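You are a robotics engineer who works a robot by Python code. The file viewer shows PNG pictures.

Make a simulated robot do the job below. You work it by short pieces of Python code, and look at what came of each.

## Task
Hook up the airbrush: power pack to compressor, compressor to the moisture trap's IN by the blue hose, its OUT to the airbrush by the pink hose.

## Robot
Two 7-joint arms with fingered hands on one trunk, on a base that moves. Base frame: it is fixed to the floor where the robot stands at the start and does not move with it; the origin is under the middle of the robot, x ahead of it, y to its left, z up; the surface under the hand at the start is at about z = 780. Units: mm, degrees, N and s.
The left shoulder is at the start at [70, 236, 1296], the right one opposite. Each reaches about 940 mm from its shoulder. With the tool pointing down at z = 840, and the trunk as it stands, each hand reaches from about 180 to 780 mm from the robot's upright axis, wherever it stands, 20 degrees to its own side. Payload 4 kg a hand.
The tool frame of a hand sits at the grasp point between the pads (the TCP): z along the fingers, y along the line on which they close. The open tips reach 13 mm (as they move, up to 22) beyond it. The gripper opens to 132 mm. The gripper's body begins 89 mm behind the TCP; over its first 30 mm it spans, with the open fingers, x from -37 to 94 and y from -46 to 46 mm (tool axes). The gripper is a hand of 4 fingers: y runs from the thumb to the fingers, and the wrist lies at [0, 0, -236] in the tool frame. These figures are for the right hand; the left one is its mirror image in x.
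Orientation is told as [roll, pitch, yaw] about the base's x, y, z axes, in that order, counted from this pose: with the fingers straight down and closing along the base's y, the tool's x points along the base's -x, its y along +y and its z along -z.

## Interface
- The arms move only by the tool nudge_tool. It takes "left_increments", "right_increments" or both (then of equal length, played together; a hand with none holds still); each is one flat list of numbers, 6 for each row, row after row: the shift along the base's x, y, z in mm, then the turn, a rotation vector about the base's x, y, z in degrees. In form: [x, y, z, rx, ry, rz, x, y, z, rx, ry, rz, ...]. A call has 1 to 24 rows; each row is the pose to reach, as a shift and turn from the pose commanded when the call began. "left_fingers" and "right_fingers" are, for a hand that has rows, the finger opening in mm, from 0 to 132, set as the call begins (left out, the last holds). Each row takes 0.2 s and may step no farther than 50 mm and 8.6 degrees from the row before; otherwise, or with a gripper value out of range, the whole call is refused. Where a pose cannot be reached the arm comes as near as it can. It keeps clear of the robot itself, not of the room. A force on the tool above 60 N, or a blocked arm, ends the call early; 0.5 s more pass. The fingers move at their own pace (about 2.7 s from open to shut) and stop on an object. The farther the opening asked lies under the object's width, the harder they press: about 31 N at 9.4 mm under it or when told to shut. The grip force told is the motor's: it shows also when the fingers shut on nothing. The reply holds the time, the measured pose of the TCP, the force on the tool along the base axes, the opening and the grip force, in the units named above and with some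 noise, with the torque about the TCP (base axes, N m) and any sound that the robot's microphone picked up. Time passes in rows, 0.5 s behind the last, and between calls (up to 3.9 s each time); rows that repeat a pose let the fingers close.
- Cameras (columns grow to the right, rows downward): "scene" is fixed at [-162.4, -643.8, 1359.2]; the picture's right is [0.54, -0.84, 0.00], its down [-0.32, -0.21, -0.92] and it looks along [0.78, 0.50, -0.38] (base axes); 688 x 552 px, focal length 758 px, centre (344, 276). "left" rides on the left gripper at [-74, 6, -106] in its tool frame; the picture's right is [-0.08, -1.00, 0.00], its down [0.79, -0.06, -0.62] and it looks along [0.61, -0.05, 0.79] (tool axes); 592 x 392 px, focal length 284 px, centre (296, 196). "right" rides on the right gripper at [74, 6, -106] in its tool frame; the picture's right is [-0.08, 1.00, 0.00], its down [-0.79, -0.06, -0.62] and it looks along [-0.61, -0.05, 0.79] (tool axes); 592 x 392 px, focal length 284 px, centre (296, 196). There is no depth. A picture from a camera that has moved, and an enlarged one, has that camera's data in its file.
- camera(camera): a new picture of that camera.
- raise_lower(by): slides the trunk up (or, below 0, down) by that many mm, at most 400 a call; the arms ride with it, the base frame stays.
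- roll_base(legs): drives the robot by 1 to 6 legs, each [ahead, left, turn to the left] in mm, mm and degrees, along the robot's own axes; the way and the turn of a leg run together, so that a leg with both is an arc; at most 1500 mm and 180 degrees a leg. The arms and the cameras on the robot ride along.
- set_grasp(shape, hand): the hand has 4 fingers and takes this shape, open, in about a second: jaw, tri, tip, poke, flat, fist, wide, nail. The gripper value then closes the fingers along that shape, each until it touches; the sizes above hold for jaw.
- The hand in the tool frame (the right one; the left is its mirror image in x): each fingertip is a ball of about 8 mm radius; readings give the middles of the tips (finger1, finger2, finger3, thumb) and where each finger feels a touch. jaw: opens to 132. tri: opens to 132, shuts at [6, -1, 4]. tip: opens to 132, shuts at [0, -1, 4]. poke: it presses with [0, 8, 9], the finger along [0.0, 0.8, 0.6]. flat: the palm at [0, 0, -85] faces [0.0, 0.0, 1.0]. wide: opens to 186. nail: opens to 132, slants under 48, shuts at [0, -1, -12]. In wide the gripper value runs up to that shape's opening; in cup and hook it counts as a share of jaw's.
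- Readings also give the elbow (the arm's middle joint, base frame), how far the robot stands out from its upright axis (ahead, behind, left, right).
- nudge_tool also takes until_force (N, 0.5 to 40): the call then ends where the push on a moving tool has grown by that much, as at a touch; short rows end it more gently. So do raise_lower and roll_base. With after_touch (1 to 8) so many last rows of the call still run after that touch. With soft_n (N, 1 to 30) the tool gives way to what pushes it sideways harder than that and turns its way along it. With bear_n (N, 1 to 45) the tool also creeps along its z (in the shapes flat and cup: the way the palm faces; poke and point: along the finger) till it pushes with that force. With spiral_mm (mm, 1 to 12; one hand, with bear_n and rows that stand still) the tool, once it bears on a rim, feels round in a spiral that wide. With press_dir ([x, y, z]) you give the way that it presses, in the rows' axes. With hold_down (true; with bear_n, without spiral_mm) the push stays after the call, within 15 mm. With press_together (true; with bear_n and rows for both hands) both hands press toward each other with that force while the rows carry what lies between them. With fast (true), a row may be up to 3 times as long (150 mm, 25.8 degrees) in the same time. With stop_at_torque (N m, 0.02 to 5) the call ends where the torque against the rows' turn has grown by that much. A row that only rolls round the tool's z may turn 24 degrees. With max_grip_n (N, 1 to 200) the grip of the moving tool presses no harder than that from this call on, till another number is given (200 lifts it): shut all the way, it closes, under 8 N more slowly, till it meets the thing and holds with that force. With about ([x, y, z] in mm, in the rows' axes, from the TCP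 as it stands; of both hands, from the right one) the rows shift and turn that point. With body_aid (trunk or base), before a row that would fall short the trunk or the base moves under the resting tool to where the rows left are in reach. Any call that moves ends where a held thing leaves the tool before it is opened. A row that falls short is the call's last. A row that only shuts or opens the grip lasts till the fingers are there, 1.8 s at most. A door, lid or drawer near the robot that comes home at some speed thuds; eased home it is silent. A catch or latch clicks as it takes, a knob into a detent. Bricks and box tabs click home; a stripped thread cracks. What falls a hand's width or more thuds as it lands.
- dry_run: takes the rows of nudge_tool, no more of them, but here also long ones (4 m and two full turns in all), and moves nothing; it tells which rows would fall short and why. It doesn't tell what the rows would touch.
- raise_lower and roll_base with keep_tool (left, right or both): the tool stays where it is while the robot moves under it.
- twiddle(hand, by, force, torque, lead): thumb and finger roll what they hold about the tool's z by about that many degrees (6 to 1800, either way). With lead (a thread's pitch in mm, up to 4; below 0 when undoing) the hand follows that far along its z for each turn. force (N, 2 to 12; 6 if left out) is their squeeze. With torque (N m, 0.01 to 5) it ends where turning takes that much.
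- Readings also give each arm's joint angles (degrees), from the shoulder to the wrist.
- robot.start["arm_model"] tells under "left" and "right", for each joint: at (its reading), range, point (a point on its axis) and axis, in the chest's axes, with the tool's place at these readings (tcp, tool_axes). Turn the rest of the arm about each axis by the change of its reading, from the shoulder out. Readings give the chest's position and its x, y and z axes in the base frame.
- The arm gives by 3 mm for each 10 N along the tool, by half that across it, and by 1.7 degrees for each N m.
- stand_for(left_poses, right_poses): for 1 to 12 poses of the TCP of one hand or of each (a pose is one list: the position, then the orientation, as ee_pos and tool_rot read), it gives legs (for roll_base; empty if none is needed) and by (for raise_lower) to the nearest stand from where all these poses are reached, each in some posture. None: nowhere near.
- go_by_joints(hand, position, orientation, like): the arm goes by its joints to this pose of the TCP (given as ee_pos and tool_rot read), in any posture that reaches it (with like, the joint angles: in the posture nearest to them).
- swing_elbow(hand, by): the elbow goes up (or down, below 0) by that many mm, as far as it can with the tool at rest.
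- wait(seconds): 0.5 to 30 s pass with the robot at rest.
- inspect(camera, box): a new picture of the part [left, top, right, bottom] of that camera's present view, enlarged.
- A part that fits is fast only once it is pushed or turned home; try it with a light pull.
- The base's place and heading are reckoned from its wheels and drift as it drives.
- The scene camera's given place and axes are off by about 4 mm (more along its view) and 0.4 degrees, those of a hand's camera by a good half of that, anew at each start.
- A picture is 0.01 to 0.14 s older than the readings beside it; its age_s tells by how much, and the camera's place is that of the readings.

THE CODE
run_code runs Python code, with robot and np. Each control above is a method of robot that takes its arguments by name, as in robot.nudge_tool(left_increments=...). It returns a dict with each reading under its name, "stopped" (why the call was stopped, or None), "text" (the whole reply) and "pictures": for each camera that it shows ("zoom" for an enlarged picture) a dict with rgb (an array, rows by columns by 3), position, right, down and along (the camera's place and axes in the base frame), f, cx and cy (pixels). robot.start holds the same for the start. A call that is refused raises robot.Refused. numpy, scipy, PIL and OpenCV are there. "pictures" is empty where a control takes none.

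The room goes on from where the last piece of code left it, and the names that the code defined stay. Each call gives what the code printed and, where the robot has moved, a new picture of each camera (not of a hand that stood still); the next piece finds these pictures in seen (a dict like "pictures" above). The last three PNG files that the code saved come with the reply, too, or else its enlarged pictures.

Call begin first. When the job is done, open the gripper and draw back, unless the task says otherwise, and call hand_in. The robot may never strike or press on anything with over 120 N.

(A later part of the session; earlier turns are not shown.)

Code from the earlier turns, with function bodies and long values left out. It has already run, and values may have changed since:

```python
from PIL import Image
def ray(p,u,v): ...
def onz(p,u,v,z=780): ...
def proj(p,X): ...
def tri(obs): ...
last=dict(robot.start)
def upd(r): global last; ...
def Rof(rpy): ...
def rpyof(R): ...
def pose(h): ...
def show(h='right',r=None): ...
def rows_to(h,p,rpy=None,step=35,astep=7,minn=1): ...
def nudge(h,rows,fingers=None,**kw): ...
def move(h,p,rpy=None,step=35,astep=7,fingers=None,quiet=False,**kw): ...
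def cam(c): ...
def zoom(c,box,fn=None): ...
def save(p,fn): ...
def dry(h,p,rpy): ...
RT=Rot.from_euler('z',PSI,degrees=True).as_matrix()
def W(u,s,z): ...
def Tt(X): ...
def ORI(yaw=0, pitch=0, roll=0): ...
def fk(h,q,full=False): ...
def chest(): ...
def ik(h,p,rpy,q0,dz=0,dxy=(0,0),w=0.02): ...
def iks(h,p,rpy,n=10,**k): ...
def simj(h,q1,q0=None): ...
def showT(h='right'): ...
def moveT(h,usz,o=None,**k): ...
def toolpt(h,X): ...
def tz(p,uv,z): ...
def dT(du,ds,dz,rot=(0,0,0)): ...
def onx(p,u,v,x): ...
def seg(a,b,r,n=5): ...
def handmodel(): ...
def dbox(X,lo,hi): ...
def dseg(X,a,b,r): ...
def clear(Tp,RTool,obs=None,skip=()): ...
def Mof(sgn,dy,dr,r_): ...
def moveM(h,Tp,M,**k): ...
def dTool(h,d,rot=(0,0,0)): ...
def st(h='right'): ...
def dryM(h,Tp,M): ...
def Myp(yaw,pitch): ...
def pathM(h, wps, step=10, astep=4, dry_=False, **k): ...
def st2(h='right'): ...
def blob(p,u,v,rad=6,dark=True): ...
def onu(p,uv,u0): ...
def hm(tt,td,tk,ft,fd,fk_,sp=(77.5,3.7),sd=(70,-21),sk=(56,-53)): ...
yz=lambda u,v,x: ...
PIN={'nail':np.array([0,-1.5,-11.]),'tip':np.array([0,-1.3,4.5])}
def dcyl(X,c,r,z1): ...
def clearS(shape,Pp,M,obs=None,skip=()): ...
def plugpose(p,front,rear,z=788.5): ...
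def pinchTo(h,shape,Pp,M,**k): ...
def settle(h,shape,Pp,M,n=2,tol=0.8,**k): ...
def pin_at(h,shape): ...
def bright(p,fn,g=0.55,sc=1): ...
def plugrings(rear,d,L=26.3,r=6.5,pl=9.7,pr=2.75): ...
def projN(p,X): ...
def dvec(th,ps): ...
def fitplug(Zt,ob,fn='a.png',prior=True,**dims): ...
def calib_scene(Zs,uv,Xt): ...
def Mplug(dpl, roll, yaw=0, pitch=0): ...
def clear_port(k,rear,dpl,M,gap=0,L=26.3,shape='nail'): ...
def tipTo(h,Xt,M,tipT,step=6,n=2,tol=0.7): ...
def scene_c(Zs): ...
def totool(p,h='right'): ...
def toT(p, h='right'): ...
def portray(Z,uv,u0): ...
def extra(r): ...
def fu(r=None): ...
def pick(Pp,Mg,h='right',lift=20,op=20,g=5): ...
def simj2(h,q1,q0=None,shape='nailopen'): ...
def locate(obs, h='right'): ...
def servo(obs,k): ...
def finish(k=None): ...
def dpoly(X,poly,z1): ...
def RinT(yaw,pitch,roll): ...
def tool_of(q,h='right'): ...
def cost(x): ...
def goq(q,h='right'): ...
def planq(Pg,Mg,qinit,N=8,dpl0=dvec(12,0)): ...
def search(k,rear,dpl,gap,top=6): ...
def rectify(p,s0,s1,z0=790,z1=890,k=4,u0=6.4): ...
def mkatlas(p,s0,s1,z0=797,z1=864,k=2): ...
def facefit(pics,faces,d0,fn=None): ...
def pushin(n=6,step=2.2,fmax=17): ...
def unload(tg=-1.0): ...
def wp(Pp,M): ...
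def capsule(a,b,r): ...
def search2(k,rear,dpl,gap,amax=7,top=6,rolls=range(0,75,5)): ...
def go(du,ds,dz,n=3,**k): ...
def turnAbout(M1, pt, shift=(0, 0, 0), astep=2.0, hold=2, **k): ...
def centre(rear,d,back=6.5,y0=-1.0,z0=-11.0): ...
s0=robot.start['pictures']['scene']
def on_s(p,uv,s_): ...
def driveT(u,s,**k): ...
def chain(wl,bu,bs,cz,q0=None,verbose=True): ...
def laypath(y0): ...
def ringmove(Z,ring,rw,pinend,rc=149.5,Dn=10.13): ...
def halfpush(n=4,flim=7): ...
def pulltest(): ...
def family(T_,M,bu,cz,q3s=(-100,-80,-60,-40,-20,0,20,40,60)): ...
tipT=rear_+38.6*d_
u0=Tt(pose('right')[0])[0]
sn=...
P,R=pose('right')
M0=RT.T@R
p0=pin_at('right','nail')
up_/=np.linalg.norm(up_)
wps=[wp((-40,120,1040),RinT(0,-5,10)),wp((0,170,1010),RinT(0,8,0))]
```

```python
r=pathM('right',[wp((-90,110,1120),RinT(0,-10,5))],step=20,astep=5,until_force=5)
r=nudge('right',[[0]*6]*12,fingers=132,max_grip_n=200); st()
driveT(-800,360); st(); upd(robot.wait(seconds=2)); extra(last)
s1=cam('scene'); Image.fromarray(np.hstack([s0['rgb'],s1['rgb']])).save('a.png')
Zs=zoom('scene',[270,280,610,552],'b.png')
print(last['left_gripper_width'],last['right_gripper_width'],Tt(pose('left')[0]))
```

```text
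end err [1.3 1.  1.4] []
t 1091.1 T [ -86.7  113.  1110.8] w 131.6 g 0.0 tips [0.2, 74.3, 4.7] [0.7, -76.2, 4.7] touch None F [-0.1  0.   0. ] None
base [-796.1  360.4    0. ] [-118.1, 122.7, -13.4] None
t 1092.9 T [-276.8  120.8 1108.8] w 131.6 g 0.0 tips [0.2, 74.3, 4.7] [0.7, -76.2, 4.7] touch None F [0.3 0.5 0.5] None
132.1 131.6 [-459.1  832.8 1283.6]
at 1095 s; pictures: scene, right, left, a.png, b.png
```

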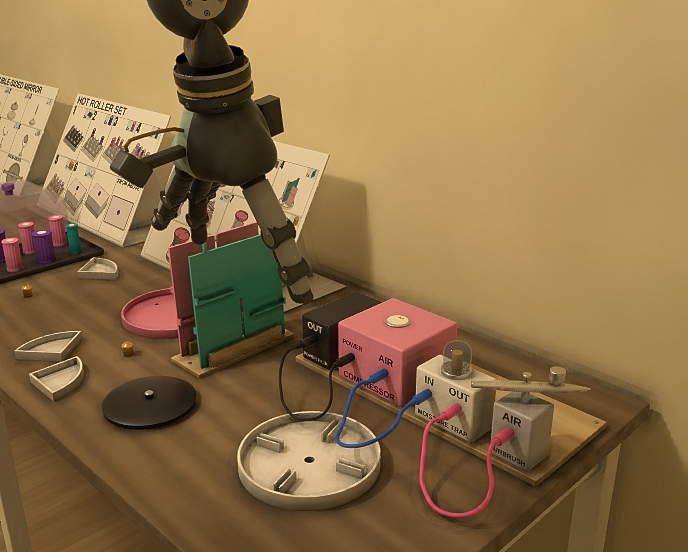

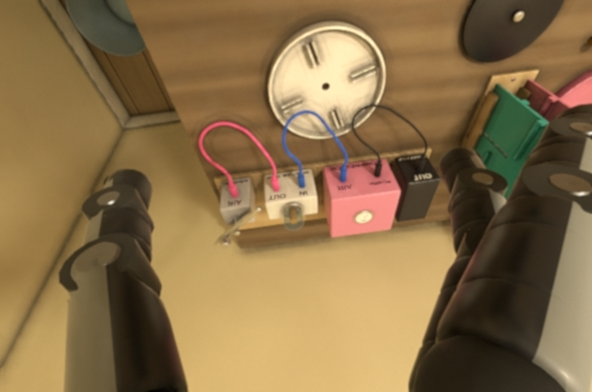

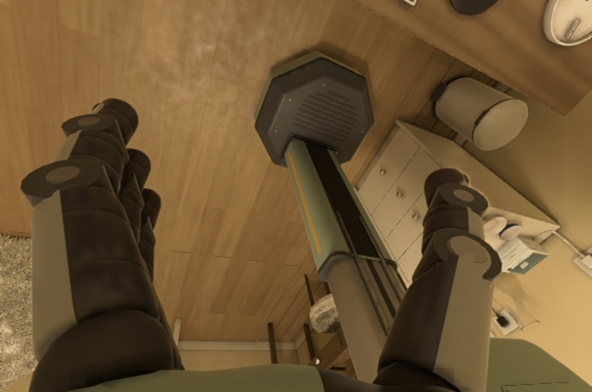

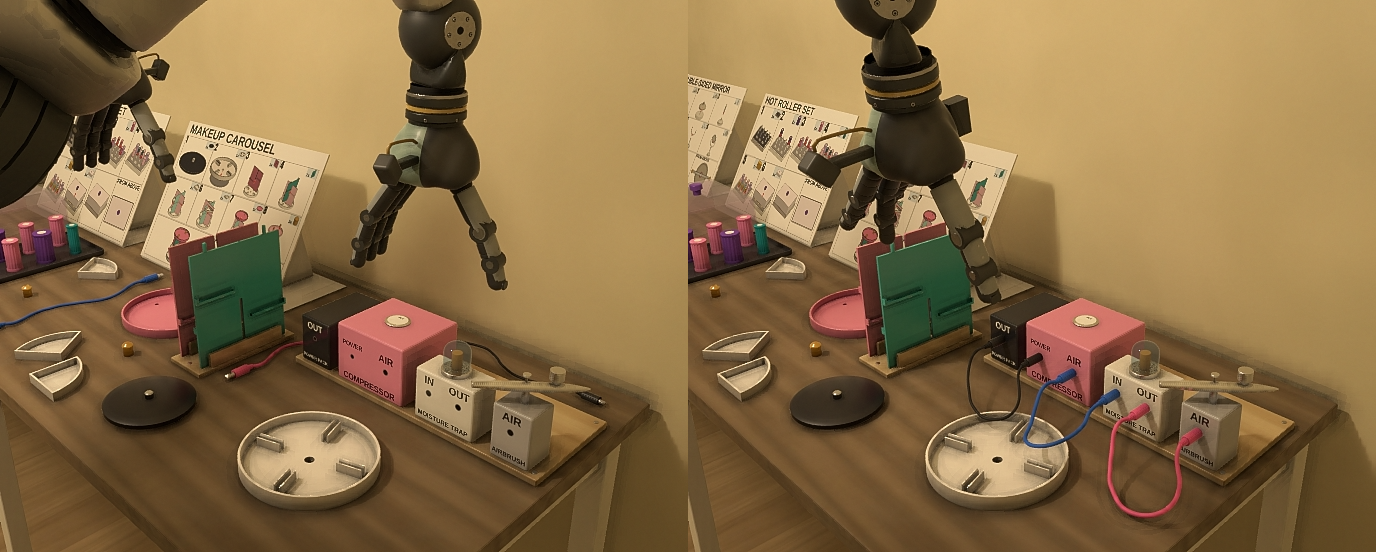

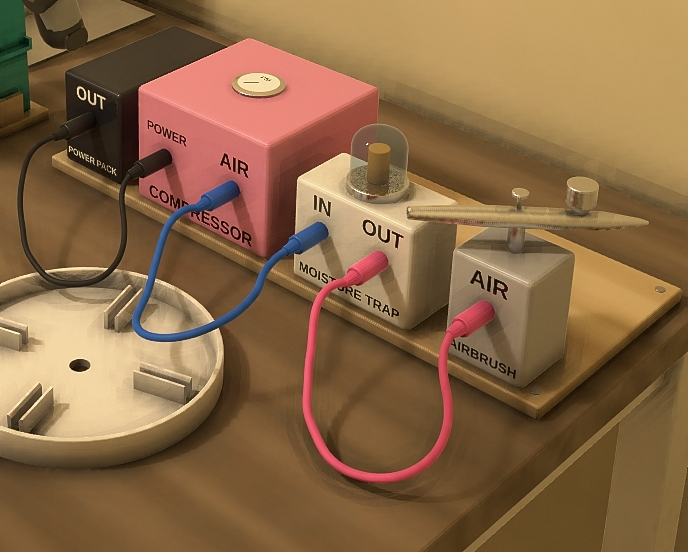

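Request:
hand_in()

```text
Handed in.
```

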